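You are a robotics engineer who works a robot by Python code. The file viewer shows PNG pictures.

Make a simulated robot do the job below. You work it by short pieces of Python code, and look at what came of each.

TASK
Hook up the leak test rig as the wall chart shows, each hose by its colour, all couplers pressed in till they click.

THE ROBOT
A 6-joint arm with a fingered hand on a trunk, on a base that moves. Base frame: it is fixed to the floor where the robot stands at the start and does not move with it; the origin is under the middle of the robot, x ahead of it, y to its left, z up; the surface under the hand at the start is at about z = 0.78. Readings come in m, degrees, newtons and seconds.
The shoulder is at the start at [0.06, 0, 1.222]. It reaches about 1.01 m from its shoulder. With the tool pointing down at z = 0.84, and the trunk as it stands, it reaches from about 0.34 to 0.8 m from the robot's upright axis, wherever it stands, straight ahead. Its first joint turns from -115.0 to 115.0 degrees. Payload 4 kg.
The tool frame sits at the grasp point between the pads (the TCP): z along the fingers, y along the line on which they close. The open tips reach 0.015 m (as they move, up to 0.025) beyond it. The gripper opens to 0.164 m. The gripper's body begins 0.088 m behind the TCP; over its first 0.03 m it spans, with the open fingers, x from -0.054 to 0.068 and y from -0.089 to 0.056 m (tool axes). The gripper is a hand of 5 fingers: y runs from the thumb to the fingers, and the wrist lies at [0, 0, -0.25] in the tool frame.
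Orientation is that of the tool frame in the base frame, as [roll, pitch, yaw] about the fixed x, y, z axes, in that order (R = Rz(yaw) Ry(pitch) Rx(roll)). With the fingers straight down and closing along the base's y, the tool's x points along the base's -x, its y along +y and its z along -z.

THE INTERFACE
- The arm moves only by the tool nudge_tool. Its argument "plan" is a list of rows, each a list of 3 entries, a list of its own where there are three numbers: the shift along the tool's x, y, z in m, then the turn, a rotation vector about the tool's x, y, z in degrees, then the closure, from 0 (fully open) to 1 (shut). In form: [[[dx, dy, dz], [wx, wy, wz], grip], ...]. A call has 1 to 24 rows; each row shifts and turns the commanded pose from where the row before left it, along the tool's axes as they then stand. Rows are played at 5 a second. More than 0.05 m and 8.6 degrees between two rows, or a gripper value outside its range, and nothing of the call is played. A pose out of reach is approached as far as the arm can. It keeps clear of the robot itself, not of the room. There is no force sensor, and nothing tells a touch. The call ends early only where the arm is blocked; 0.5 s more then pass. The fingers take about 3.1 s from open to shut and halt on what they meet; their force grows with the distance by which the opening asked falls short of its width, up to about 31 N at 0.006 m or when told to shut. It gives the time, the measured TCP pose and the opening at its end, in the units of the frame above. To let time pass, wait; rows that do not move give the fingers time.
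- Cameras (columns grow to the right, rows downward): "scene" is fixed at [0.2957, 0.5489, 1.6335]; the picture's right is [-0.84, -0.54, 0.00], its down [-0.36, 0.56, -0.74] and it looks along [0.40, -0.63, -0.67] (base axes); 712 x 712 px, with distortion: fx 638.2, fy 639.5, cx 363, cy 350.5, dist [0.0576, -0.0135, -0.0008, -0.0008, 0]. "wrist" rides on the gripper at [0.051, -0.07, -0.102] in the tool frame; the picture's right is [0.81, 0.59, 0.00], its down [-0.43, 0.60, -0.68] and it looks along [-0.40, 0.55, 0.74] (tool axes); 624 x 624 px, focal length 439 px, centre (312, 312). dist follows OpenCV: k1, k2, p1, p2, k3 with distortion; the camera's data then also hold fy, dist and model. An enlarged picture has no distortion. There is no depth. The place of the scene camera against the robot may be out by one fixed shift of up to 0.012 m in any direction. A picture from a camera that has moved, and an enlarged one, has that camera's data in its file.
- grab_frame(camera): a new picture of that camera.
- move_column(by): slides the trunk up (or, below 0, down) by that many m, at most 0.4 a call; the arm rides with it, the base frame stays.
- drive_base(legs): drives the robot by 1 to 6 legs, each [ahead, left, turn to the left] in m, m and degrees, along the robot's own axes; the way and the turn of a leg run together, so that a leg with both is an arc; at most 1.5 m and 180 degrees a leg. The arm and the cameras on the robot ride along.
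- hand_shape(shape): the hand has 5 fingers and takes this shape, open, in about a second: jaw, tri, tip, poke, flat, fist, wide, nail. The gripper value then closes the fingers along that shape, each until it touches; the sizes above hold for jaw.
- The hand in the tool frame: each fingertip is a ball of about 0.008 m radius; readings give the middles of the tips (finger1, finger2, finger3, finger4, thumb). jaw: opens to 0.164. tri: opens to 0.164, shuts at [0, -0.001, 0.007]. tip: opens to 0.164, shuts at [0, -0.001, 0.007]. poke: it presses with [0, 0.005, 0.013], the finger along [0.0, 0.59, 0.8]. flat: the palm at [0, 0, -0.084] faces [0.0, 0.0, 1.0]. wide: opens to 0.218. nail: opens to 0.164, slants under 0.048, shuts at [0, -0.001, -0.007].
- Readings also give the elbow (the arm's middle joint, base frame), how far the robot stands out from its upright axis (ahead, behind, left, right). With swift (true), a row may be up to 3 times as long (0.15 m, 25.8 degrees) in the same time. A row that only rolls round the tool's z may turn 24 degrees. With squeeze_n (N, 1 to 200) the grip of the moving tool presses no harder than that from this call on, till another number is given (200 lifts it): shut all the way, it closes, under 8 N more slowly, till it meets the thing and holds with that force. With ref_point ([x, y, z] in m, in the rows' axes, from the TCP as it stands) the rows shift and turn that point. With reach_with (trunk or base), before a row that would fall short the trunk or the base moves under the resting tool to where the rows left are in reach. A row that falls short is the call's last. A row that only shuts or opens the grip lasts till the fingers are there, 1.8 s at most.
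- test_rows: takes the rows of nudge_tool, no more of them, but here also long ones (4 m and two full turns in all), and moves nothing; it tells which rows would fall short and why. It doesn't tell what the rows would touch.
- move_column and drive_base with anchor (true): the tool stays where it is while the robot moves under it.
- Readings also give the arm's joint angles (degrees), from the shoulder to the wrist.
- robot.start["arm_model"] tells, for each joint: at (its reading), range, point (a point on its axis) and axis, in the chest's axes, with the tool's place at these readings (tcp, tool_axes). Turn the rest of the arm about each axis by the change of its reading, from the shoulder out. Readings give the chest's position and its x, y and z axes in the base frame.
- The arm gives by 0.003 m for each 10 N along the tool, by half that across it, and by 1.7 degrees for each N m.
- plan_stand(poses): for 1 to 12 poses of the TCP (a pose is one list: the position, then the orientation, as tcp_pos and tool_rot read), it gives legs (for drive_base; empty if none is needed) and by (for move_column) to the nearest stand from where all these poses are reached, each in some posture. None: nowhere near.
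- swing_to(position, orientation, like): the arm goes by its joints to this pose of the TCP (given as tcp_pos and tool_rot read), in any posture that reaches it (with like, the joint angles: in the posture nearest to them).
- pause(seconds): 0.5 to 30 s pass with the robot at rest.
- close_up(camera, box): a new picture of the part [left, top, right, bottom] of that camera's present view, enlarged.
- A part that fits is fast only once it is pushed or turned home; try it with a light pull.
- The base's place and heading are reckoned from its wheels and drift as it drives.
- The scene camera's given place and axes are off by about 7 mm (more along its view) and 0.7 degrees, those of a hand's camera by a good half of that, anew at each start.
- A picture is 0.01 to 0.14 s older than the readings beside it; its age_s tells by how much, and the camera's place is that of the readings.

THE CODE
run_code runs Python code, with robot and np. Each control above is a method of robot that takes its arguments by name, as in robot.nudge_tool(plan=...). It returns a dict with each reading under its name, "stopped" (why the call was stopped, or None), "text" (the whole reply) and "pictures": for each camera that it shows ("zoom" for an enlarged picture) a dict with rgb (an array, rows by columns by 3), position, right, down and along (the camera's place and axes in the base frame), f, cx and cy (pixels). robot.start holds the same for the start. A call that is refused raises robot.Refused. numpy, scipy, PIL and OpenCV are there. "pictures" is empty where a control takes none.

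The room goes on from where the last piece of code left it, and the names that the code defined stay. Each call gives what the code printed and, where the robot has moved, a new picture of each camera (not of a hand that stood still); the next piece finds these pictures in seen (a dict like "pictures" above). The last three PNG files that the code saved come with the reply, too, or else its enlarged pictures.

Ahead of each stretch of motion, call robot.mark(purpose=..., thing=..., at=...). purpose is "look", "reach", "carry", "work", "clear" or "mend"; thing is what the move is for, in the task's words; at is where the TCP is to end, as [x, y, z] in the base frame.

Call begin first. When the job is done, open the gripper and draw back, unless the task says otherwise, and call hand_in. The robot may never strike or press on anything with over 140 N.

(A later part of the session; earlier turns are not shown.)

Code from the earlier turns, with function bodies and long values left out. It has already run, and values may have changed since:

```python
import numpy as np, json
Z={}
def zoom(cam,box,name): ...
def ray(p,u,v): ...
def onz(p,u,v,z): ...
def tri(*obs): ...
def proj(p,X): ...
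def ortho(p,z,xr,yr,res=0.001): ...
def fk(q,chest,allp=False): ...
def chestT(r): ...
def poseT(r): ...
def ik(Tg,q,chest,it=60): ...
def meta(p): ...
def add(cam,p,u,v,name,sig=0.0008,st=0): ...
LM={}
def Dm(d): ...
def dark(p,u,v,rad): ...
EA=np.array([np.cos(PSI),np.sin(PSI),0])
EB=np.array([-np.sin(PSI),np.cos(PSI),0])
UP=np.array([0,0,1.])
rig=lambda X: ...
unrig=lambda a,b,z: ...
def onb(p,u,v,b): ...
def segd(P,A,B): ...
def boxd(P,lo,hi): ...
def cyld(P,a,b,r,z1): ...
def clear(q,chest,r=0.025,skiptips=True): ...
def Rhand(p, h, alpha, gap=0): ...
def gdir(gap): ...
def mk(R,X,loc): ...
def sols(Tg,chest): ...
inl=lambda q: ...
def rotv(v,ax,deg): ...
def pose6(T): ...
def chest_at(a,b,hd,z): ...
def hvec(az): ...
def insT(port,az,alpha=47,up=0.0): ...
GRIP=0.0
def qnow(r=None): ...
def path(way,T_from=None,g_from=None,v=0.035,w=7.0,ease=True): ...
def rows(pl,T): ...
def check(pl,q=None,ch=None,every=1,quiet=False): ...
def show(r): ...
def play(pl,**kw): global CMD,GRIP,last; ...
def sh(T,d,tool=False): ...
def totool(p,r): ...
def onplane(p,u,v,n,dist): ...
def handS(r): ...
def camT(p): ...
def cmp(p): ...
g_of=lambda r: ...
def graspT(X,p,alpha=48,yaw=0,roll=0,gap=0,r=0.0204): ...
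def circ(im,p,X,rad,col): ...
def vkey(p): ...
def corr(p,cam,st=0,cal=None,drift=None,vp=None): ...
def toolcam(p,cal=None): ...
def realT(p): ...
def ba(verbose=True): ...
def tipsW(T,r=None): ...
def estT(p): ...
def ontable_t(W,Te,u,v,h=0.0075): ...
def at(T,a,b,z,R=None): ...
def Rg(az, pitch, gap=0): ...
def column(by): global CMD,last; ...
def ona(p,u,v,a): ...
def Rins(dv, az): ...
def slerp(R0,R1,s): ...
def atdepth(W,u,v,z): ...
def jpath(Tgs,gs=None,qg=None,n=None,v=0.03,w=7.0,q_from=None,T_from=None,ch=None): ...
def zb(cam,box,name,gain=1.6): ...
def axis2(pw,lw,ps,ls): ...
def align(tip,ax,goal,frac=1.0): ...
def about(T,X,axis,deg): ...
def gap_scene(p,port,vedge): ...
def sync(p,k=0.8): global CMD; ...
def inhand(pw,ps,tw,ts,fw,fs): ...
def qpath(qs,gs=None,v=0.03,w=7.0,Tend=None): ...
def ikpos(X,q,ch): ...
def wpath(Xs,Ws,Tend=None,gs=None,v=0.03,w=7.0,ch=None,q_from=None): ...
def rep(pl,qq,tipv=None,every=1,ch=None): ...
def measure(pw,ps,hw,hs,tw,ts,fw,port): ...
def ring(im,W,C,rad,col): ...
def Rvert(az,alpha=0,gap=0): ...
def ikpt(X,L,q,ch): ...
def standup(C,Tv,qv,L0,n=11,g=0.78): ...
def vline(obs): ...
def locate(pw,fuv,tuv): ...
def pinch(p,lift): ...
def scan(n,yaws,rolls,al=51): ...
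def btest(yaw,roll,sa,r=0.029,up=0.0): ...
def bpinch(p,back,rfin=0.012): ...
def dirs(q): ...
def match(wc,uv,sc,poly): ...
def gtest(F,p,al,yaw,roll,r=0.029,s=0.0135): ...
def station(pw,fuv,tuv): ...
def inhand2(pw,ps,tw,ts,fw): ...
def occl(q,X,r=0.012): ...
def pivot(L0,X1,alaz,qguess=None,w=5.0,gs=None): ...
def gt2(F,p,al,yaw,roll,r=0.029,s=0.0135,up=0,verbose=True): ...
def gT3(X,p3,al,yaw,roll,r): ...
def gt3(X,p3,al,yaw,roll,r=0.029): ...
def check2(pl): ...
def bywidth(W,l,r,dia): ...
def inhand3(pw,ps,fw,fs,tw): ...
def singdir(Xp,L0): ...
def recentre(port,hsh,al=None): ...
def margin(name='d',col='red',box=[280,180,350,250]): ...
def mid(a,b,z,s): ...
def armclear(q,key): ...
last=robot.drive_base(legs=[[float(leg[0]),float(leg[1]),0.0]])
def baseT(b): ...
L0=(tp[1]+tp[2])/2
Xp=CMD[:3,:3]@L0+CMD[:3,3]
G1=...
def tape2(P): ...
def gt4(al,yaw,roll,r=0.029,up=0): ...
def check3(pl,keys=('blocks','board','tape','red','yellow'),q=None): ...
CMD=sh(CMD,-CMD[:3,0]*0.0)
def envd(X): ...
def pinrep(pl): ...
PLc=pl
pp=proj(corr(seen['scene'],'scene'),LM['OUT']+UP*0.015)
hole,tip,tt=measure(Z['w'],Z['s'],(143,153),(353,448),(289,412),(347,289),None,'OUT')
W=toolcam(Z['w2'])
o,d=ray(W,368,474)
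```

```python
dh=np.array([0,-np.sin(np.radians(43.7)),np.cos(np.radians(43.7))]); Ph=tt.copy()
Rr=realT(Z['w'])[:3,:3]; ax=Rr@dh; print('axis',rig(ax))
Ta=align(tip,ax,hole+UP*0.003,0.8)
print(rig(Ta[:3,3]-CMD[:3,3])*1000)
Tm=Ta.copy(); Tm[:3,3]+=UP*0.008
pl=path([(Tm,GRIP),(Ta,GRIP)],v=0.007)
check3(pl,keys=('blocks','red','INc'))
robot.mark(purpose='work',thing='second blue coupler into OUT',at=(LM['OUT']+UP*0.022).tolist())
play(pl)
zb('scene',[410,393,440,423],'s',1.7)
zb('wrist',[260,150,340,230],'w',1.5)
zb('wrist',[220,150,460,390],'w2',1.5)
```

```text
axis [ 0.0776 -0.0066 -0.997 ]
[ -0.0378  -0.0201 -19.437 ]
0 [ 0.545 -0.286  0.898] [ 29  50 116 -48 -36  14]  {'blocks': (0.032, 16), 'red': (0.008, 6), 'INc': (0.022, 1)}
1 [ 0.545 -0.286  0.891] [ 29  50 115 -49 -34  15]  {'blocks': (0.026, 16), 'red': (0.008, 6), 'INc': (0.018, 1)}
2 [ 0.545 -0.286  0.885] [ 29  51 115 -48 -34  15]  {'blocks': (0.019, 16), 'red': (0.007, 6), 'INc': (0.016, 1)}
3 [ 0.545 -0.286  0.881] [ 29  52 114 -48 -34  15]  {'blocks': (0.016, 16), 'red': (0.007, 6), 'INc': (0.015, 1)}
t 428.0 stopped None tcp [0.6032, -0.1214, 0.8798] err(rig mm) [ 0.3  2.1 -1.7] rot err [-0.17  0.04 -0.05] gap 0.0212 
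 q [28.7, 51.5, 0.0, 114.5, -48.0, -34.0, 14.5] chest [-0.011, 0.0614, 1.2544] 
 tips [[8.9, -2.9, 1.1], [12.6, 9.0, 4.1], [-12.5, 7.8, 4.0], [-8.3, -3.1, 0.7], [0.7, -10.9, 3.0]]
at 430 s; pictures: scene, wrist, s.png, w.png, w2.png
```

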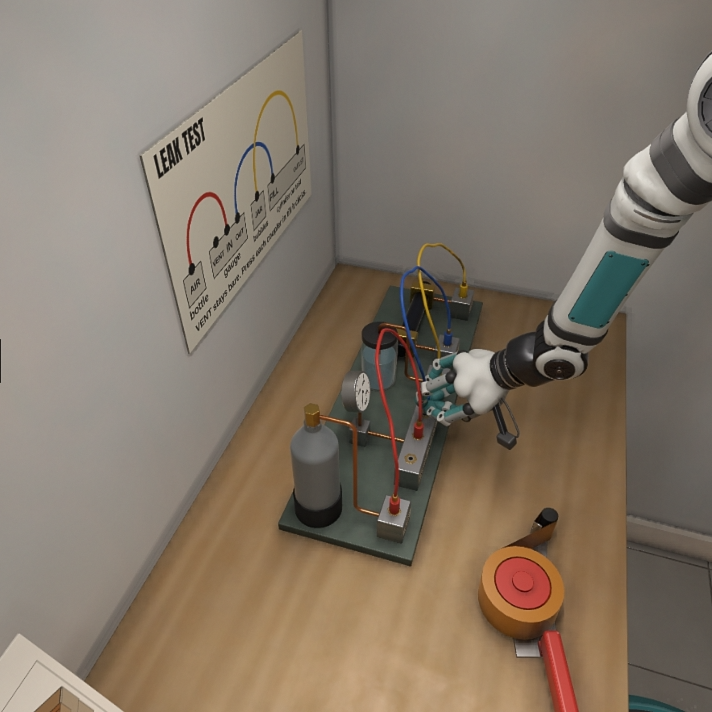

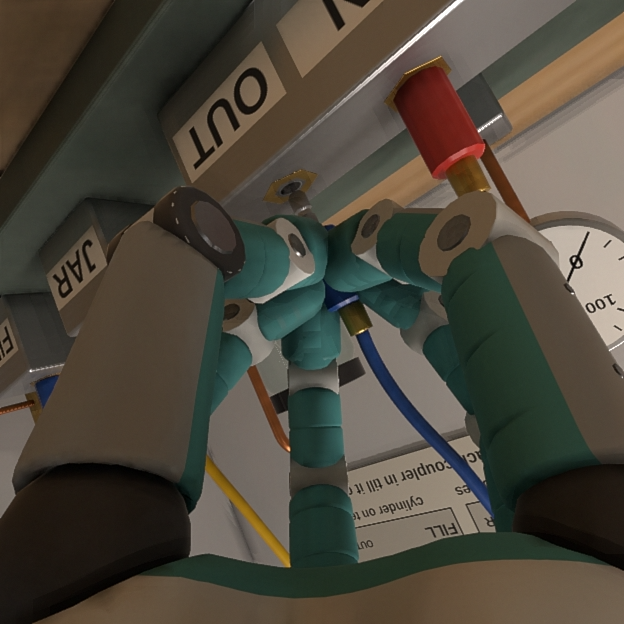

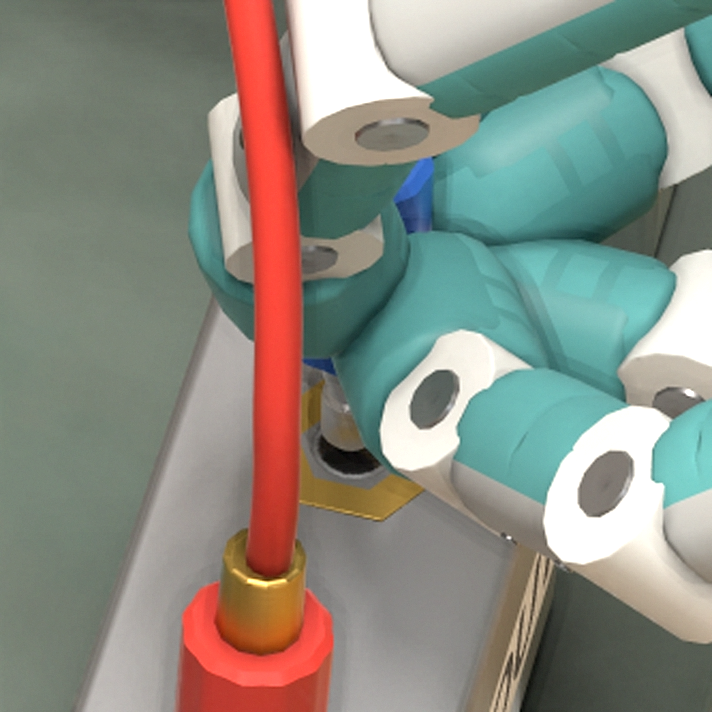

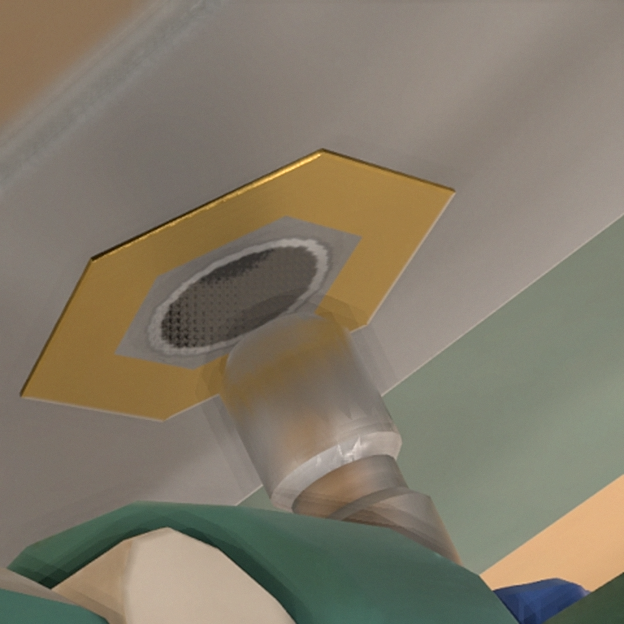

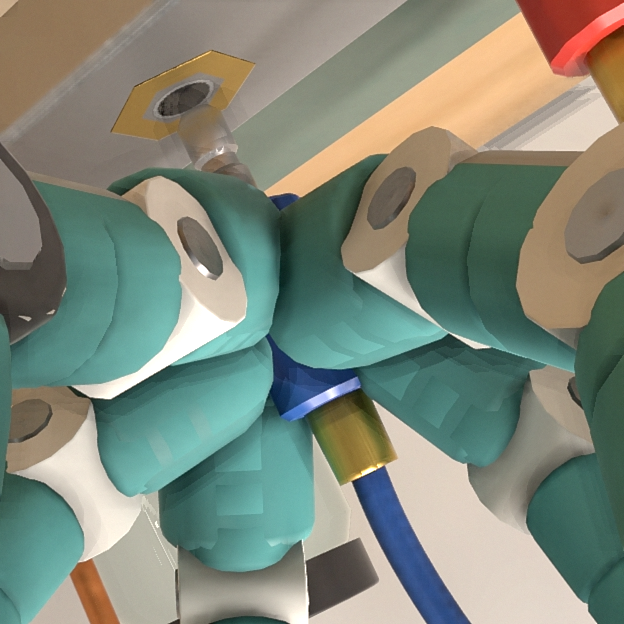

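```python
hole,tip,tt=measure(Z['w'],Z['s'],(240,296),(353,448),(276,332),(349,433),None,'OUT')
print(rig(realT(Z['w'])[:3,:3]@dh))
```

```text
hole [ 0.5557 -0.2862  0.8429] [0.0004, 0.0004] LM [ 0.5559 -0.2858  0.843 ] tip [ 0.5562 -0.2858  0.8451] [0.0002, 0.0002] diff mm [0.5551 0.4037 2.2659]
tip in tool [ 0.0002 -0.0179  0.0318]
[ 0.0109 -0.0066 -0.9999]
at 430 s; pictures: none, as the robot has not moved
```

```python
off=hole-tip; off[2]=0
Tc=CMD.copy()
play([(sh(Tc,off-UP*0.0015),GRIP),(sh(Tc,off-UP*0.0045),GRIP),(sh(Tc,off-UP*0.0075),GRIP),(sh(Tc,off-UP*0.0103),GRIP)])
zb('scene',[410,393,440,423],'s',1.7)
zb('wrist',[260,150,340,230],'w',1.5)
zb('wrist',[220,150,460,390],'w2',1.5)
```

```text
t 432.8 stopped None tcp [0.604, -0.1218, 0.8739] err(rig mm) [1.5 1.9 2.7] rot err [-0.17 -0.03 -0.12] gap 0.0211 
 q [28.9, 52.9, 0.0, 113.8, -47.4, -34.6, 13.6] chest [-0.0115, 0.0615, 1.2545] 
 tips [[8.9, -2.9, 1.1], [12.6, 9.0, 4.1], [-12.7, 8.9, 4.3], [-8.4, -1.9, 1.1], [0.7, -10.9, 3.0]]
at 435 s; pictures: scene, wrist, s.png, w.png, w2.png
```

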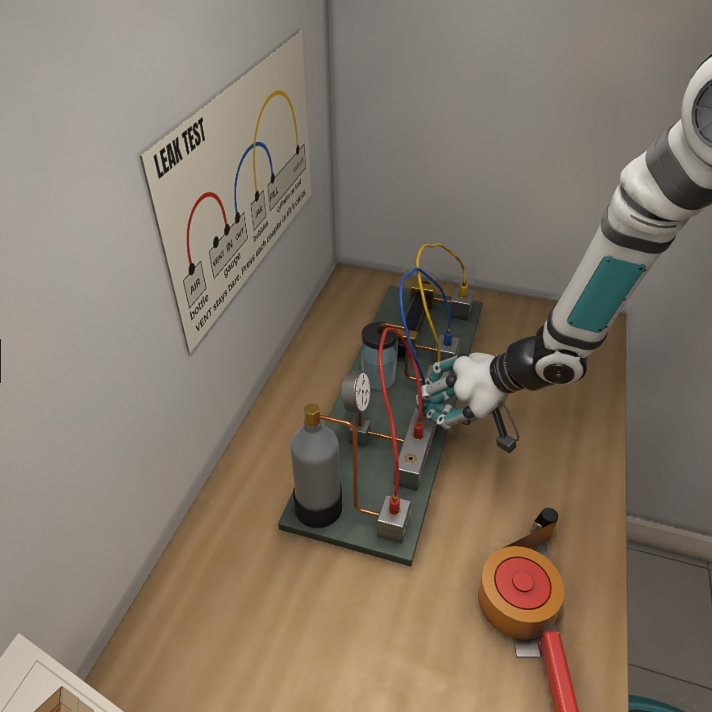

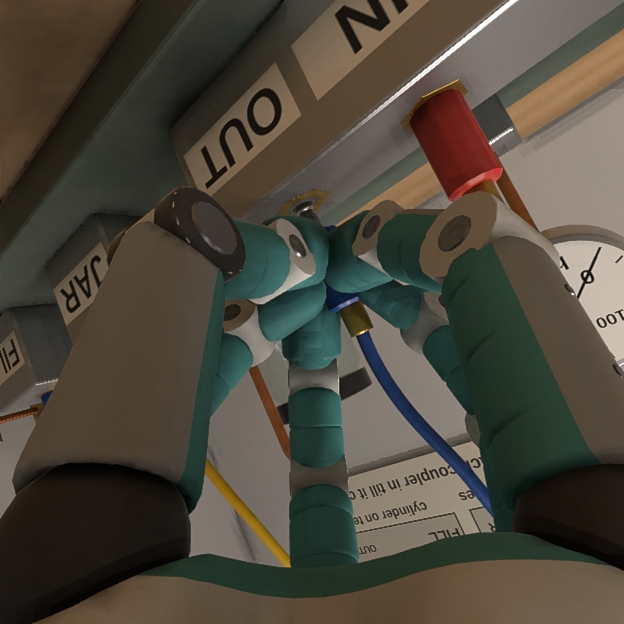

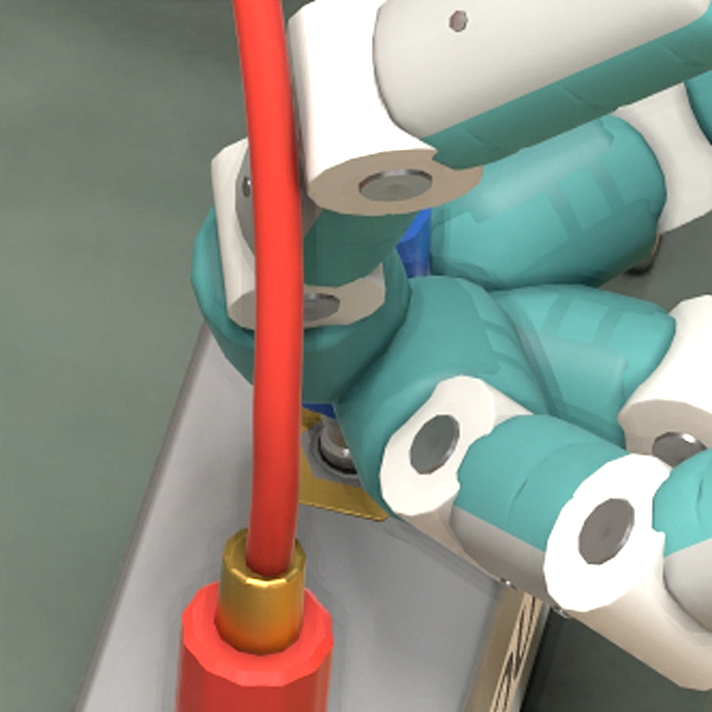

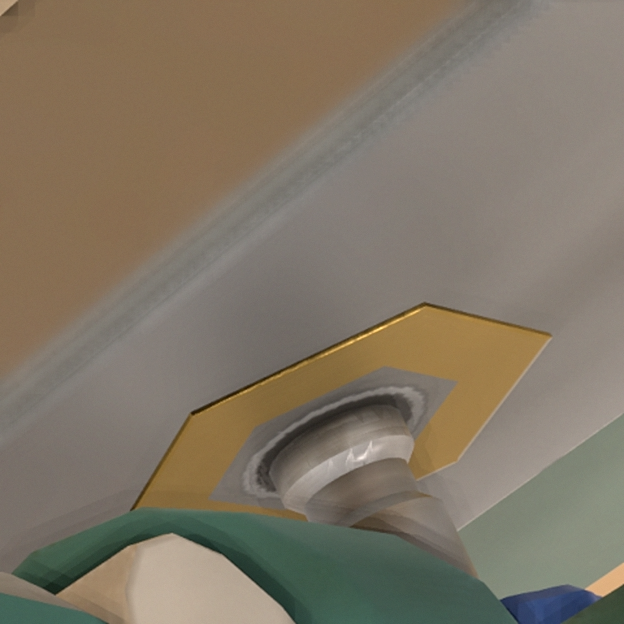

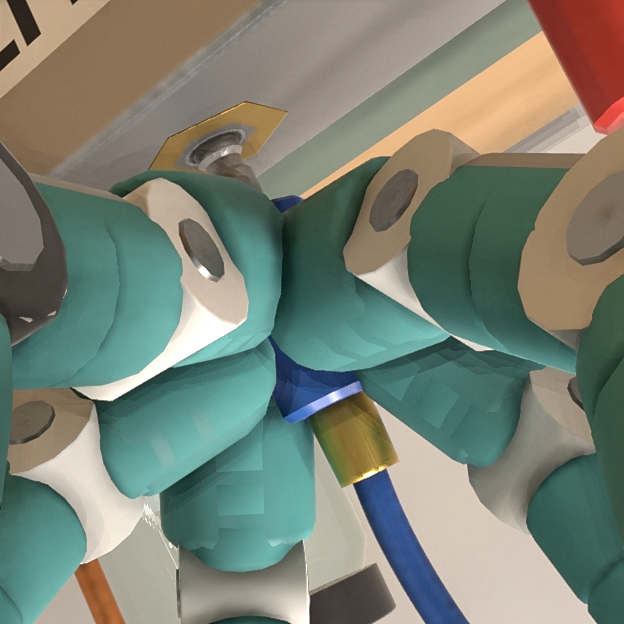

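```python
print('prev L0',L0,'prev Xp-FILL',rig(Xp-LM['FILL']),rig(Xp-LM['FILLc']))
ch=chestT(last)
L0n=np.array([0,0.009,0.0041])
Xn=CMD[:3,:3]@L0n+CMD[:3,3]; Te_=estT(Z['w']); Xr=Te_[:3,:3]@L0n+Te_[:3,3]; Trl=realT(Z['w'])
print('cmd L0',rig(Xn-LM['OUT']),'est',rig(Xr-LM['OUT']),'real',rig(Trl[:3,:3]@L0n+Trl[:3,3]-LM['OUT']), 'hole',rig(hole-LM['OUT']))
print(singdir(Xn,L0n))
```

```text
prev L0 [-0.0003  0.0094  0.0033] prev Xp-FILL [-0.003  -0.0042  0.0299] [-0.0014 -0.0022  0.0299]
cmd L0 [-0.0019 -0.0023  0.0316] est [-0.001  -0.001   0.0336] real [-0.0011 -0.0011  0.0329] hole [-0.0003 -0.0004 -0.0001]
[(np.float64(0.5048478063494256), np.float64(23.0), 34), (np.float64(1.0576703233464124), np.float64(23.0), 36), (np.float64(1.1182867878670342), np.float64(24.0), 34)]
at 435 s; pictures: none, as the robot has not moved
```

```python
L0=L0n; Xp=Xn+EA*0.0003+EB*0.0003-UP*0.001
pl,qq=pivot(L0,Xp,[(23,34),(5,50)],{0:[-24,0,20],1:[-2,22,15]})
for (T,g),q in zip(pl,qq):
    z=rig(T[:3,2]); y=rig(T[:3,1]); xx=rig(T[:3,0])
    print('lean %.0f az %.0f'%(np.degrees(np.arccos(-z[2])),np.degrees(np.arctan2(-z[1],z[0]))),'x.z %.2f'%xx[2],'gap az %.0f'%np.degrees(np.arctan2(-y[1],y[0])),np.round(q))
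check3(pl,keys=('blocks','red','INc','yellow'))
```

```text
[[-47.0, -34.0, 14.0], [2.0, 0.0, -2.0], [-3.0, 30.0, 19.0]]
lean 43 az 12 x.z -0.02 gap az 9 [ 27.  52. 114. -42. -32.  11.]
lean 40 az 19 x.z -0.05 gap az 13 [ 24.  51. 115. -31. -27.   6.]
lean 37 az 24 x.z -0.06 gap az 17 [ 22.  50. 115. -21. -23.   3.]
lean 34 az 29 x.z -0.05 gap az 22 [ 20.  49. 114. -13. -18.   1.]
lean 31 az 32 x.z -0.04 gap az 27 [ 19.  49. 113.  -6. -13.  -1.]
lean 28 az 34 x.z -0.02 gap az 31 [ 18.  48. 111.  -1.  -7.  -1.]
lean 25 az 34 x.z -0.00 gap az 34 [ 18.  48. 109.   1.  -2.  -2.]
lean 21 az 34 x.z 0.00 gap az 34 [ 18.  49. 107.   2.   3.  -1.]
lean 18 az 33 x.z 0.02 gap az 36 [ 18.  49. 104.   1.   9.   1.]
lean 14 az 33 x.z 0.03 gap az 40 [ 18.  50. 102.   1.  15.   5.]
lean 11 az 34 x.z 0.03 gap az 44 [18. 51. 98.  0. 20. 10.]
lean 7 az 40 x.z 0.02 gap az 48 [18. 52. 95. -2. 27. 16.]
lean 5 az 50 x.z 0.00 gap az 50 [17. 53. 93. -3. 30. 19.]
0 [ 0.545 -0.286  0.871] [ 27  52 114 -42 -32  11]  {'blocks': (0.006, 16), 'red': (0.005, 6), 'INc': (0.01, 1), 'yellow': (0.057, 10)}
1 [ 0.545 -0.286  0.872] [ 24  51 115 -31 -27   6]  {'blocks': (0.007, 16), 'red': (0.006, 6), 'INc': (0.008, 1), 'yellow': (0.059, 10)}
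2 [ 0.545 -0.285  0.872] [ 22  50 115 -21 -23   3]  {'blocks': (0.007, 16), 'red': (0.006, 20), 'INc': (0.005, 1), 'yellow': (0.059, 10)}
3 [ 0.545 -0.284  0.873] [ 20  49 114 -13 -18   1]  {'blocks': (0.008, 16), 'red': (-0.001, 20), 'INc': (0.003, 1), 'yellow': (0.058, 10)}
4 [ 0.546 -0.283  0.873] [ 19  49 113  -6 -13  -1]  {'blocks': (0.009, 16), 'red': (-0.006, 20), 'INc': (0.002, 1), 'yellow': (0.057, 10)}
5 [ 0.546 -0.283  0.873] [ 18  48 111  -1  -7  -1]  {'blocks': (0.01, 16), 'red': (-0.01, 20), 'INc': (0.001, 1), 'yellow': (0.054, 10)}
6 [ 0.546 -0.282  0.874] [ 18  48 109   1  -2  -2]  {'blocks': (0.011, 16), 'red': (-0.013, 20), 'INc': (0.001, 1), 'yellow': (0.052, 10)}
7 [ 0.546 -0.282  0.874] [ 18  49 107   2   3  -1]  {'blocks': (0.012, 16), 'red': (-0.014, 20), 'INc': (0.002, 1), 'yellow': (0.049, 10)}
8 [ 0.546 -0.282  0.875] [ 18  49 104   1   9   1]  {'blocks': (0.013, 16), 'red': (-0.015, 20), 'INc': (0.002, 1), 'yellow': (0.047, 10)}
9 [ 0.547 -0.282  0.876] [ 18  50 102   1  15   5]  {'blocks': (0.014, 16), 'red': (-0.016, 20), 'INc': (0.004, 1), 'yellow': (0.044, 10)}
10 [ 0.547 -0.281  0.876] [18 51 98  0 20 10]  {'blocks': (0.015, 16), 'red': (-0.016, 20), 'INc': (0.005, 1), 'yellow': (0.042, 10)}
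11 [ 0.548 -0.281  0.877] [18 52 95 -2 27 16]  {'blocks': (0.016, 16), 'red': (-0.015, 20), 'INc': (0.007, 1), 'yellow': (0.04, 10)}
12 [ 0.548 -0.281  0.877] [17 53 93 -3 30 19]  {'blocks': (0.017, 16), 'red': (-0.015, 20), 'INc': (0.008, 1), 'yellow': (0.04, 10)}
at 435 s; pictures: none, as the robot has not moved
```

```python
play(pl)
zb('scene',[395,375,465,445],'s',1.5)
zb('wrist',[220,150,460,390],'w2',1.5)
```

```text
t 439.8 stopped None tcp [0.6026, -0.1153, 0.877] err(rig mm) [-1.5  2.4  0.2] rot err [-0.3   0.41 -0.13] gap 0.0108 
 q [17.4, 52.1, 0.0, 93.9, -2.5, 28.8, 18.7] chest [-0.0115, 0.062, 1.2545] 
 tips [[10.4, -5.0, 6.2], [12.7, 9.1, 6.8], [-11.8, 9.9, 7.0], [-11.1, -3.2, 6.1], [0.3, -13.6, 7.5]]
at 440 s; pictures: scene, wrist, s.png, w2.png
```

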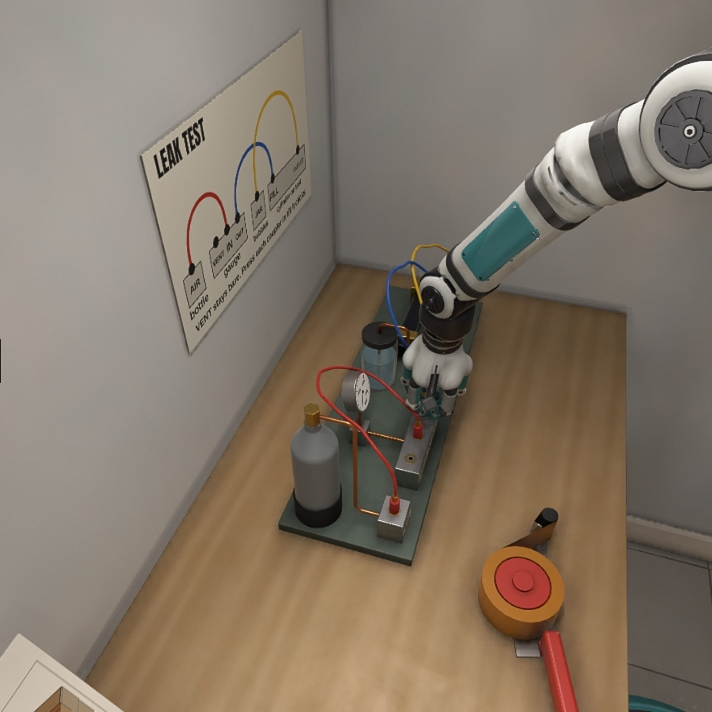

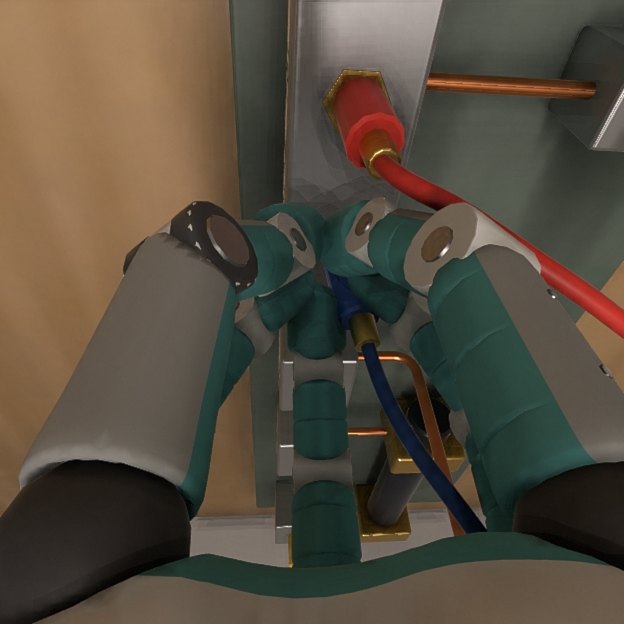

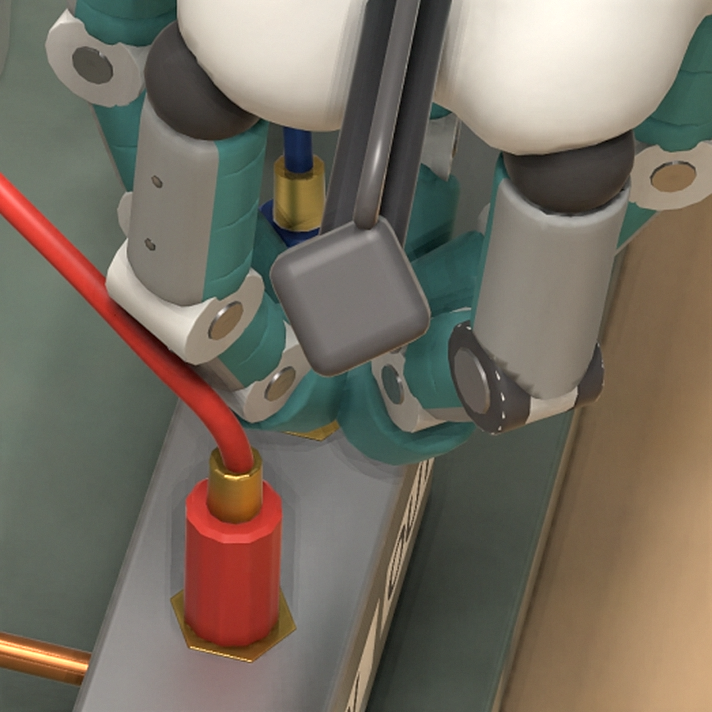

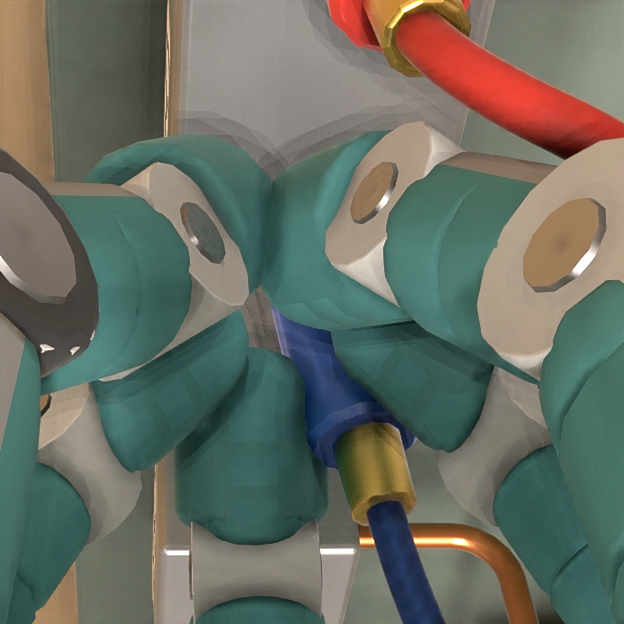

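```python
wc=corr(Z['w2'],'wrist'); sc=corr(Z['s'],'scene')
ft,e=tri((wc,385,508),(sc,298,163)); print('ferrule top',rig(ft-LM['OUT']),e)
Ti=np.linalg.inv(realT(Z['w2'])); print('in tool',Ti[:3,:3]@ft+Ti[:3,3])
print('real-cmd',rig(realT(Z['w2'])[:3,3]-CMD[:3,3]),'est-cmd',rig(estT(Z['w2'])[:3,3]-CMD[:3,3]))
print('red gap check'); 
Rv=Rvert(50,2)
Tv=mk(Rv,LM['OUT']-0.0003*EA-0.0015*EB+UP*(0.877-0.0065-0.843),np.array([0,0,0.0065])); print(rig(Tv[:3,3]),rig(CMD[:3,3]))
yb=CMD[:3,1].copy(); yb[2]=0; yb/=np.linalg.norm(yb)
Tb=sh(CMD,-yb*0.001+UP*0.001)
Tmid=Tv.copy(); Tmid[:3,3]=Tv[:3,3]*0.55+Tb[:3,3]*0.45+UP*0.002; Tmid[:3,:3]=slerp(Tb[:3,:3],Tv[:3,:3],0.55)
pl=[(sh(CMD,-yb*0.0005),g_of(0.017)),(Tb,g_of(0.023)),(Tb,G1),(Tmid,G1),(Tv,G1)]
check3(pl,keys=('blocks','INc','yellow'))
check3([(sh(Tv,-UP*0.02),g_of(0.0155))],keys=('blocks','INc','yellow'))
```

```text
ferrule top [ 0.0046 -0.003   0.0503] [0.0003, 0.0003]
in tool [ 0.0028  0.0175 -0.0142]
real-cmd [-0.0004  0.0023  0.0007] est-cmd [-0.0009  0.0023  0.0006]
red gap check
[ 0.5555 -0.2871  0.877 ] [ 0.5484 -0.2806  0.8768]
0 [ 0.548 -0.28   0.877] [17 53 93 -3 30 19]  {'blocks': (0.016, 16), 'INc': (0.007, 1), 'yellow': (0.04, 10)}
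1 [ 0.548 -0.28   0.878] [17 52 93 -3 30 19]  {'blocks': (0.017, 16), 'INc': (0.006, 1), 'yellow': (0.039, 10)}
2 [ 0.548 -0.28   0.878] [17 52 93 -3 30 19]  {'blocks': (0.018, 16), 'INc': (0.005, 0), 'yellow': (0.038, 10)}
3 [ 0.552 -0.284  0.879] [18 54 90 -2 33 18]  {'blocks': (0.019, 16), 'INc': (0.01, 0), 'yellow': (0.032, 10)}
4 [ 0.555 -0.287  0.877] [18 55 88 -1 35 17]  {'blocks': (0.017, 16), 'INc': (0.015, 0), 'yellow': (0.027, 10)}
0 [ 0.555 -0.287  0.857] [18 57 87 -1 34 17]  {'blocks': (-0.003, 16), 'INc': (0.011, 1), 'yellow': (0.03, 10)}
at 440 s; pictures: none, as the robot has not moved
```

```python
zb('scene',[405,380,445,420],'s',1.6)
zb('wrist',[310,270,400,360],'w',2.0)
zb('wrist',[310,60,430,180],'w3',1.5)
```

```text
at 440 s; pictures: s.png, w.png, w3.png
```

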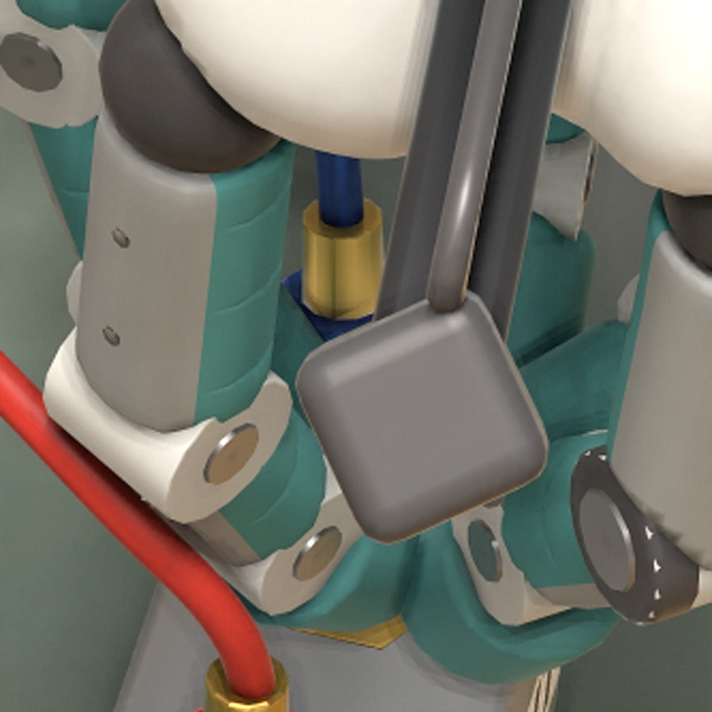

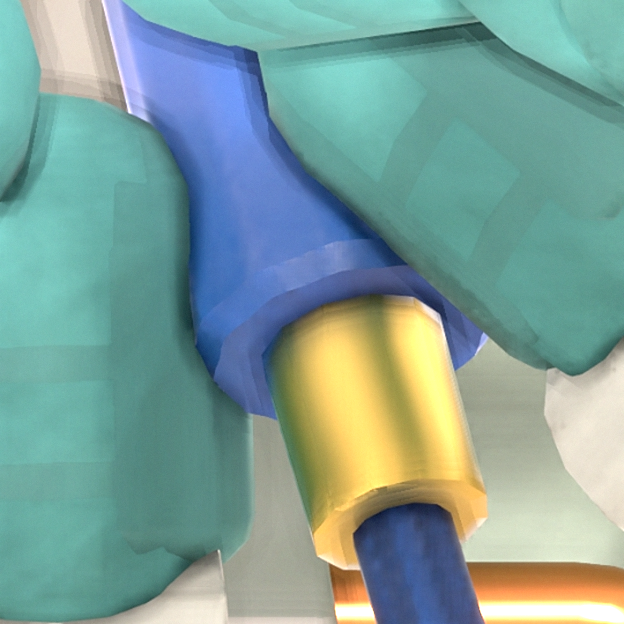

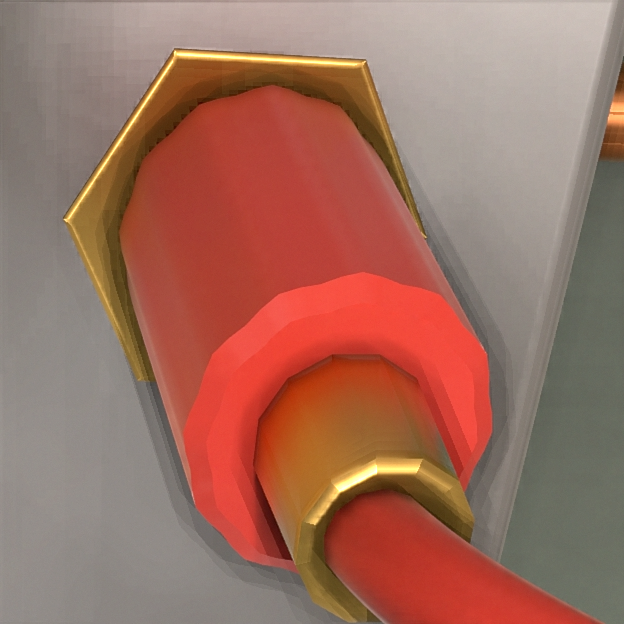

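```python
wc=corr(Z['w'],'wrist'); sc=corr(Z['s'],'scene'); w3=corr(Z['w3'],'wrist')
ft,e=tri((wc,404,536),(sc,342,216)); print('blue ferrule top',rig(ft-LM['OUT']),e)
fb,e=tri((wc,356,348),(sc,340,300)); print('blue ferrule base',rig(fb-LM['OUT']),e)
fr,e=tri((w3,386,548),(sc,247,680)); print('red ferrule top',rig(fr-LM['IN']),e)
```

```text
blue ferrule top [0.004  0.0001 0.0533] [0.0007, 0.0007]
blue ferrule base [0.003  0.0021 0.0438] [0.001, 0.001]
red ferrule top [ 0.0026 -0.0039  0.0316] [0.0005, 0.0005]
at 440 s; pictures: none, as the robot has not moved
```

```python
for nm,cam,uv,port in [('blue scene',sc,(342,216),'OUT'),('blue wrist',wc,(404,536),'OUT'),('red scene',sc,(247,680),'IN'),('red wrist',w3,(386,548),'IN')]:
    for db in (0,-0.002,-0.004):
        X_=onplane(cam,*uv,EB,LM[port]@EB+db); print(nm,db,np.round(rig(X_-LM[port])*1000,1))
# by width
wb=np.hypot(487-313,500-548); wr=np.hypot(474-297,520-570)
for nm,cam,uv,wd,port in [('blue',wc,(404,536),wb,'OUT'),('red',w3,(386,548),wr,'IN')]:
    o,d=ray(cam,*uv); dep=cam['f']*0.008/wd; X_=o+d*dep/(d@cam['along']); print(nm,wd,dep,np.round(rig(X_-LM[port])*1000,1))
print(np.round((tipsW(realT(Z['w']))-rig(LM['OUT']))*1000,1))
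```

```text
blue scene 0 [ 4.6  0.  52.5]
blue scene -0.002 [ 4.9 -2.  50.5]
blue scene -0.004 [ 5.2 -4.  48.5]
blue wrist 0 [ 3.4  0.  53.8]
blue wrist -0.002 [ 4.  -2.  52.2]
blue wrist -0.004 [ 4.6 -4.  50.6]
red scene 0 [ 1.6  0.  35.6]
red scene -0.002 [ 1.9 -2.  33.3]
red scene -0.004 [ 2.2 -4.  31.1]
red wrist 0 [ 1.   0.  39.5]
red wrist -0.002 [ 2.  -2.  35.7]
red wrist -0.004 [ 3.1 -4.  31.9]
blue 180.49930747789588 0.13495453439888158 [ 4.6 -4.1 50.5]
red 183.92661580097646 0.09933092021749147 [ 0.1  1.8 42.9]
[[ -2.8  17.6  27.9]
 [  8.    8.3  28.7]
 [-10.2  -8.1  28.5]
 [-18.1   2.4  28.1]
 [-15.9  17.5  25.8]]
at 440 s; pictures: none, as the robot has not moved
```

```python
Tc=CMD.copy(); dd=-EA*0.0014+EB*0.0010
play([(sh(Tc,dd*0.6-UP*0.0015),GRIP),(sh(Tc,dd-UP*0.0035),GRIP),(sh(Tc,dd-UP*0.0055),GRIP)])
zb('scene',[405,380,445,420],'s',1.6)
zb('wrist',[310,270,400,360],'w',2.0)
zb('wrist',[220,150,460,390],'w2',1.5)
```

```text
t 441.4 stopped None tcp [0.6027, -0.1138, 0.8729] err(rig mm) [0.4 2.8 1.6] rot err [ 0.    0.3  -0.04] gap 0.0075 
 q [17.4, 52.6, 0.0, 93.6, -2.1, 28.9, 18.4] chest [-0.0114, 0.0622, 1.255] 
 tips [[13.0, -4.2, 6.8], [11.2, 9.0, 7.6], [-9.2, 8.9, 7.1], [-11.2, -4.9, 5.5], [-0.4, -12.8, 7.4]]
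at 441 s; pictures: scene, wrist, s.png, w.png, w2.png
```

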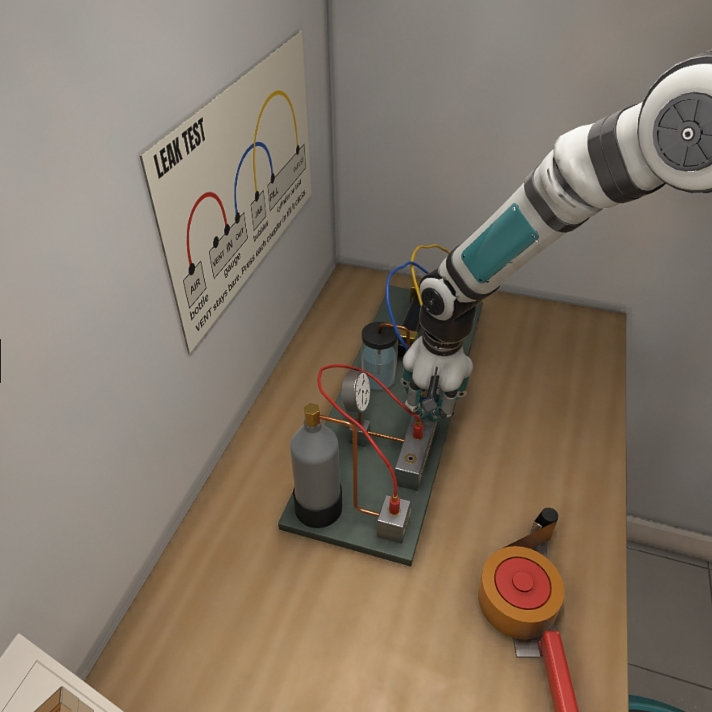

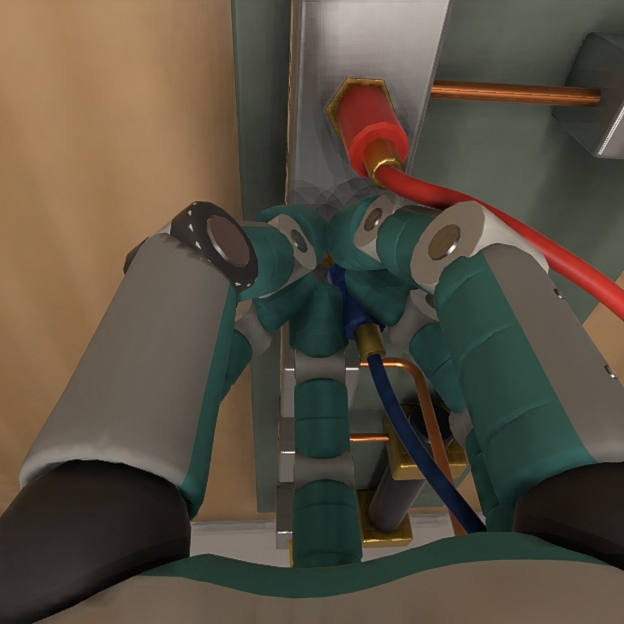

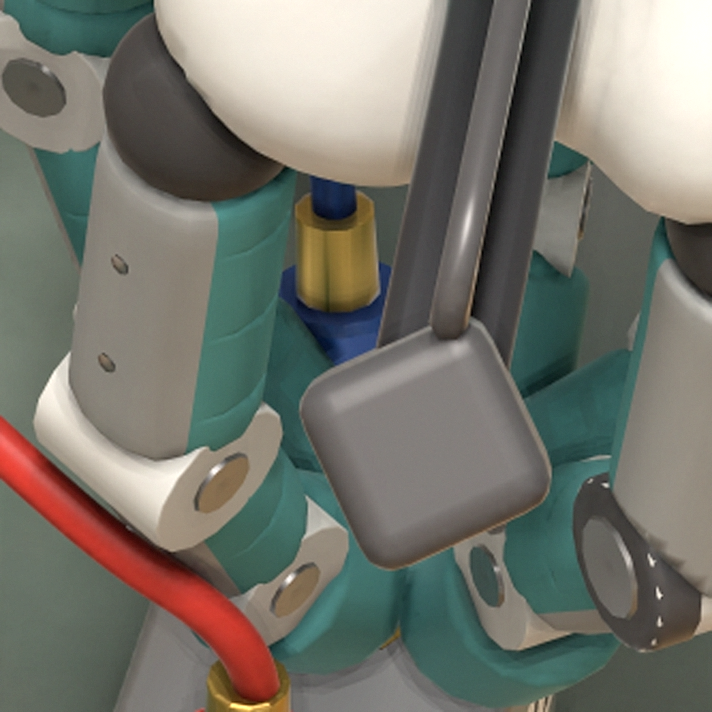

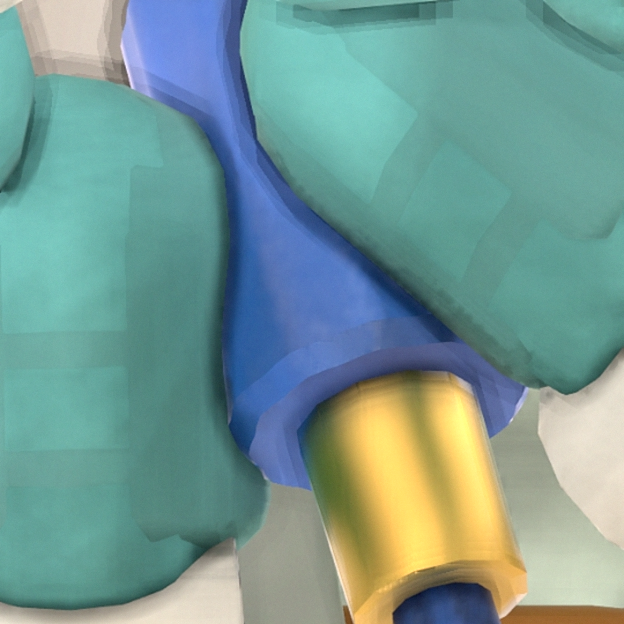

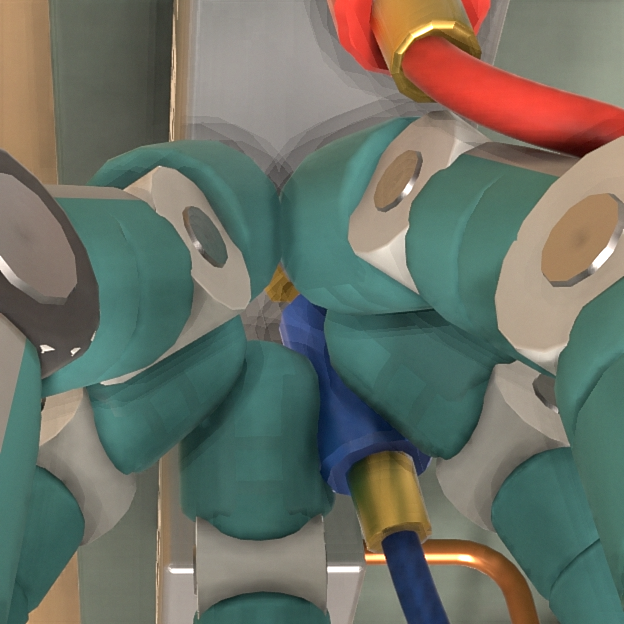

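```python
zb('wrist',[305,245,385,325],'w',2.4)
zb('wrist',[330,310,410,390],'w4',2.2)
zb('wrist',[310,70,430,190],'w3',1.5)
```

```text
at 441 s; pictures: w.png, w4.png, w3.png
```

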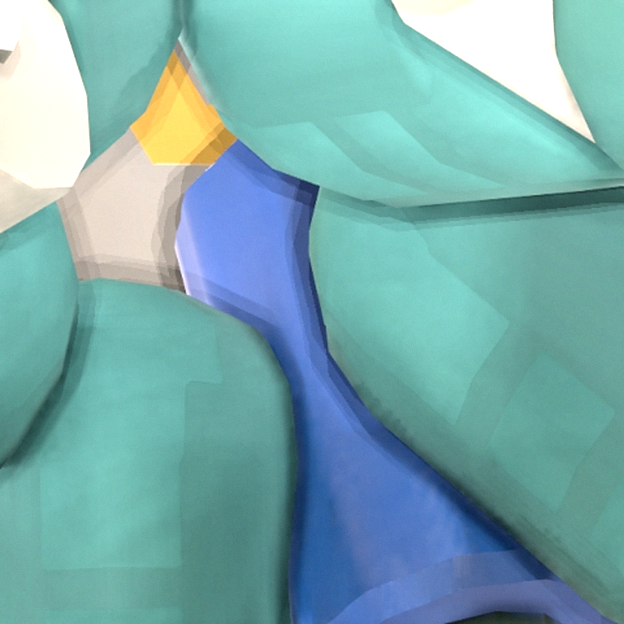

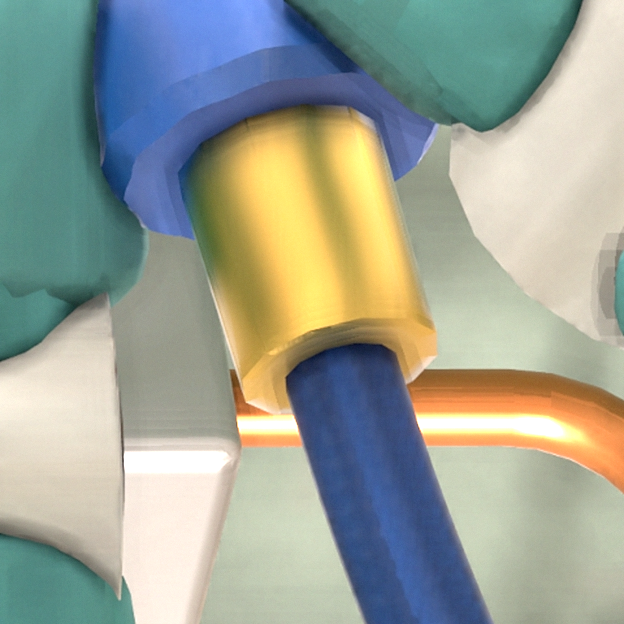

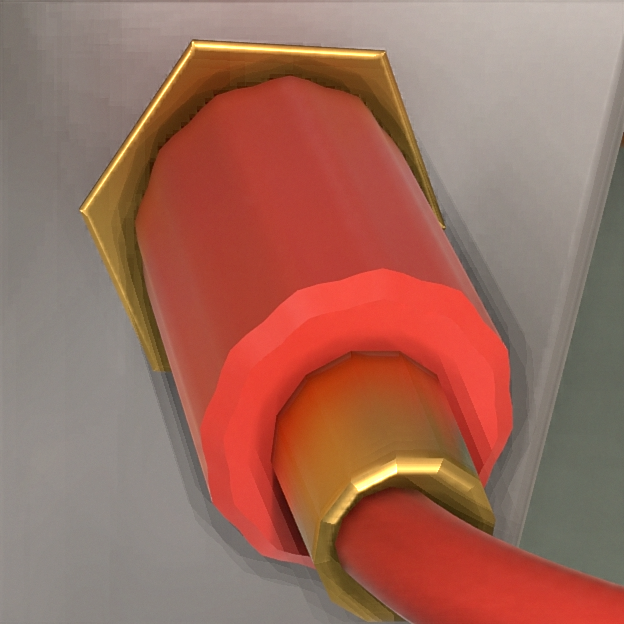

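```python
w4=corr(Z['w4'],'wrist'); w3=corr(Z['w3'],'wrist'); wl=corr(Z['w'],'wrist'); sc=corr(Z['s'],'scene')
# red: hole position from the hex nut corners (z=0.843), then ferrule diameter
c1=onz(w3,193,42,0.8432); c2=onz(w3,385,52,0.8432); c3=onz(w3,80,210,0.8432); c4=onz(w3,444,228,0.8432)
hIN=(c3+c4)/2; print('IN by nut',np.round(rig(hIN-LM['IN'])*1000,1),np.linalg.norm(c3-c4))
o,d=ray(w3,404,545); 
for z in (0.034,0.036,0.038):
    X_=o+d*(0.843+z-o[2])/d[2]; dep=(X_-o)@w3['along']; print(z,np.round(rig(X_-hIN)*1000,1),'ferrule dia',np.hypot(495-312,520-565)*dep/w3['f'])
X_=onz(w3,357,418,0.843+0.026); print('sleeve top',np.round(rig(X_-hIN)*1000,1),'dia',np.hypot(512-203,385-450)*((X_-o)@w3['along'])/w3['f'])
hO=hIN+(LM['OUT']-LM['IN'])
o,d=ray(w4,340,372); print('view angle',np.degrees(np.arccos(-d[2])))
for dep in np.arange(0.128,0.150,0.003):
    X_=o+d*dep/(d@w4['along']); v=X_-hO; L=np.linalg.norm(v); u=v/L
    Xs_=X_-u*0.010; Xb=X_-u*0.036
    print(round(dep,3),np.round(rig(v)*1000,1),'pin in %.1f'%((0.052-L)*1000),'tilt %.1f'%np.degrees(np.arccos(u[2])),'fer dia %.2f'%(np.hypot(437-243,345-398)*dep/w4['f']*1000),'slv dia %.2f'%(np.hypot(437-115,120-205)*((Xs_-o)@w4['along'])/w4['f']*1000),'slv top px',np.round(proj(w4,Xs_)),'slv bottom px',np.round(proj(wl,Xb)),'scene',np.round(proj(sc,X_-hO+LM['OUT'])))
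print('red scene pred',proj(sc,LM['IN']+UP*0.036))
```

```text
IN by nut [-2.3 -2.3  0.2] 0.02104796013227692
0.034 [ 2.5 -1.5 33.8] ferrule dia 0.008932167830090163
0.036 [ 1.9 -0.4 35.8] ferrule dia 0.008749826755297268
0.038 [ 1.4  0.7 37.8] ferrule dia 0.008567485680504375
sleeve top [ 1.1  0.9 25.8] dia 0.015481501070759641
view angle 53.36876158620367
0.128 [ 4.   1.8 54.2] pin in -2.4 tilt 4.7 fer dia 7.51 slv dia 13.13 slv top px [282. 176.] slv bottom px [351. 259.] scene [345. 218.]
0.131 [ 4.7 -0.5 52.4] pin in -0.6 tilt 5.2 fer dia 7.69 slv dia 13.39 slv top px [281. 174.] slv bottom px [347. 245.] scene [342. 213.]
0.134 [ 5.4 -2.9 50.6] pin in 1.0 tilt 6.9 fer dia 7.87 slv dia 13.64 slv top px [280. 171.] slv bottom px [343. 231.] scene [340. 209.]
0.137 [ 6.1 -5.2 48.8] pin in 2.6 tilt 9.3 fer dia 8.04 slv dia 13.90 slv top px [280. 168.] slv bottom px [339. 218.] scene [337. 204.]
0.14 [ 6.8 -7.6 47. ] pin in 4.0 tilt 12.2 fer dia 8.22 slv dia 14.14 slv top px [279. 166.] slv bottom px [335. 204.] scene [335. 200.]
0.143 [ 7.5 -9.9 45.1] pin in 5.2 tilt 15.4 fer dia 8.40 slv dia 14.39 slv top px [278. 164.] slv bottom px [331. 192.] scene [332. 196.]
0.146 [  8.1 -12.3  43.3] pin in 6.3 tilt 18.8 fer dia 8.57 slv dia 14.63 slv top px [278. 163.] slv bottom px [328. 181.] scene [330. 191.]
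0.149 [  8.8 -14.6  41.5] pin in 7.1 tilt 22.3 fer dia 8.75 slv dia 14.86 slv top px [278. 162.] slv bottom px [325. 171.] scene [327. 187.]
red scene pred [263.0034 680.7014]
at 441 s; pictures: none, as the robot has not moved
```

```python
Wt=toolcam(Z['w3']); Te_=estT(Z['w3']); n=Te_[:3,:3].T@UP
cs=[onplane(Wt,*uv,n,0.8432-Te_[2,3]) for uv in [(80,210),(444,228),(193,42),(385,52)]]
ht=(cs[0]+cs[1])/2; print('IN in tool',ht,'nut',np.linalg.norm(cs[0]-cs[1]),np.linalg.norm(cs[2]-cs[3]))
for nm,T in [('cmd',CMD),('est',Te_),('real',realT(Z['w3'])),('fk',fk(qnow(),chestT(last)))]:
    print(nm,np.round(rig(T[:3,:3]@ht+T[:3,3]-LM['IN'])*1000,1),np.round(rig(T[:3,3]-CMD[:3,3])*1000,1))
# nut corner of OUT seen in the gap
Wl=toolcam(Z['w']); c=onplane(Wl,152,165,n,0.8432-Te_[2,3]); print('OUT nut corner',np.round(rig(CMD[:3,:3]@c+CMD[:3,3]-LM['OUT'])*1000,1))
print('IN corners',[np.round(rig(CMD[:3,:3]@c+CMD[:3,3]-LM['IN'])*1000,1) for c in cs])
```

```text
IN in tool [ 0.0323 -0.0279  0.029 ] nut 0.020959754128450282 0.010502518426595131
cmd [-0.6 -3.8 -2.9] [0. 0. 0.]
est [-1.3 -1.6  0.2] [-0.8  2.1  3. ]
real [-2.4 -2.1  0.8] [-1.9  1.6  3.6]
fk [-0.3 -1.6  1.5] [0.2 2.  4.1]
OUT nut corner [ -5.9 -13.1  -2.8]
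IN corners [array([-11. ,  -3.7,  -2.8]), array([ 9.9, -3.8, -2.9]), array([-5.7,  5.3, -2.9]), array([ 4.8,  5.4, -2.9])]
at 441 s; pictures: none, as the robot has not moved
```

```python
LM['OUTc']=LM['OUT']-0.0013*EA-0.0027*EB
Rv=Rvert(60,1)
Tv=mk(Rv,LM['OUTc']+UP*(0.8785-0.0065-0.843),np.array([0,0,0.0065])); print(rig(Tv[:3,3]),rig(CMD[:3,3]))
Tb=sh(CMD,UP*0.0035); 
Tmid=Tv.copy(); Tmid[:3,3]=Tv[:3,3]*0.5+Tb[:3,3]*0.5+UP*0.003; Tmid[:3,:3]=slerp(Tb[:3,:3],Tv[:3,:3],0.5)
pl=[(sh(CMD,UP*0.002),g_of(0.017)),(Tb,g_of(0.023)),(Tb,G1),(Tmid,G1),(Tv,G1)]
check3(pl,keys=('blocks','INc','yellow'))
play(pl)
zb('scene',[400,380,460,440],'s',1.6)
zb('wrist',[220,150,460,390],'w2',1.7)
```

```text
[ 0.5546 -0.2884  0.8785] [ 0.547  -0.2796  0.8713]
0 [ 0.547 -0.28   0.873] [17 53 93 -3 29 19]  {'blocks': (0.013, 16), 'INc': (0.004, 1), 'yellow': (0.04, 10)}
1 [ 0.547 -0.28   0.875] [17 53 93 -3 29 19]  {'blocks': (0.015, 16), 'INc': (0.003, 1), 'yellow': (0.039, 10)}
2 [ 0.547 -0.28   0.875] [17 53 93 -3 29 19]  {'blocks': (0.015, 0), 'INc': (0.004, 1), 'yellow': (0.038, 10)}
3 [ 0.551 -0.284  0.88 ] [18 54 90 -2 33 23]  {'blocks': (0.019, 16), 'INc': (0.012, 0), 'yellow': (0.033, 10)}
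4 [ 0.555 -0.288  0.878] [18 55 87 -1 37 27]  {'blocks': (0.019, 16), 'INc': (0.014, 16), 'yellow': (0.027, 10)}
t 443.6 stopped None tcp [0.6135, -0.1221, 0.878] err(rig mm) [ 0.8  0.6 -0.5] rot err [ 0.1   0.2  -0.06] gap 0.0422 
 q [18.2, 55.1, 0.0, 87.1, -0.5, 37.0, 26.1] chest [-0.011, 0.0615, 1.2543] 
 tips [[30.0, -9.5, 6.8], [16.8, 24.1, 7.3], [-17.5, 23.3, 7.3], [-27.5, -8.6, 6.1], [0.2, -29.4, 6.6]]
at 444 s; pictures: scene, wrist, s.png, w2.png
```

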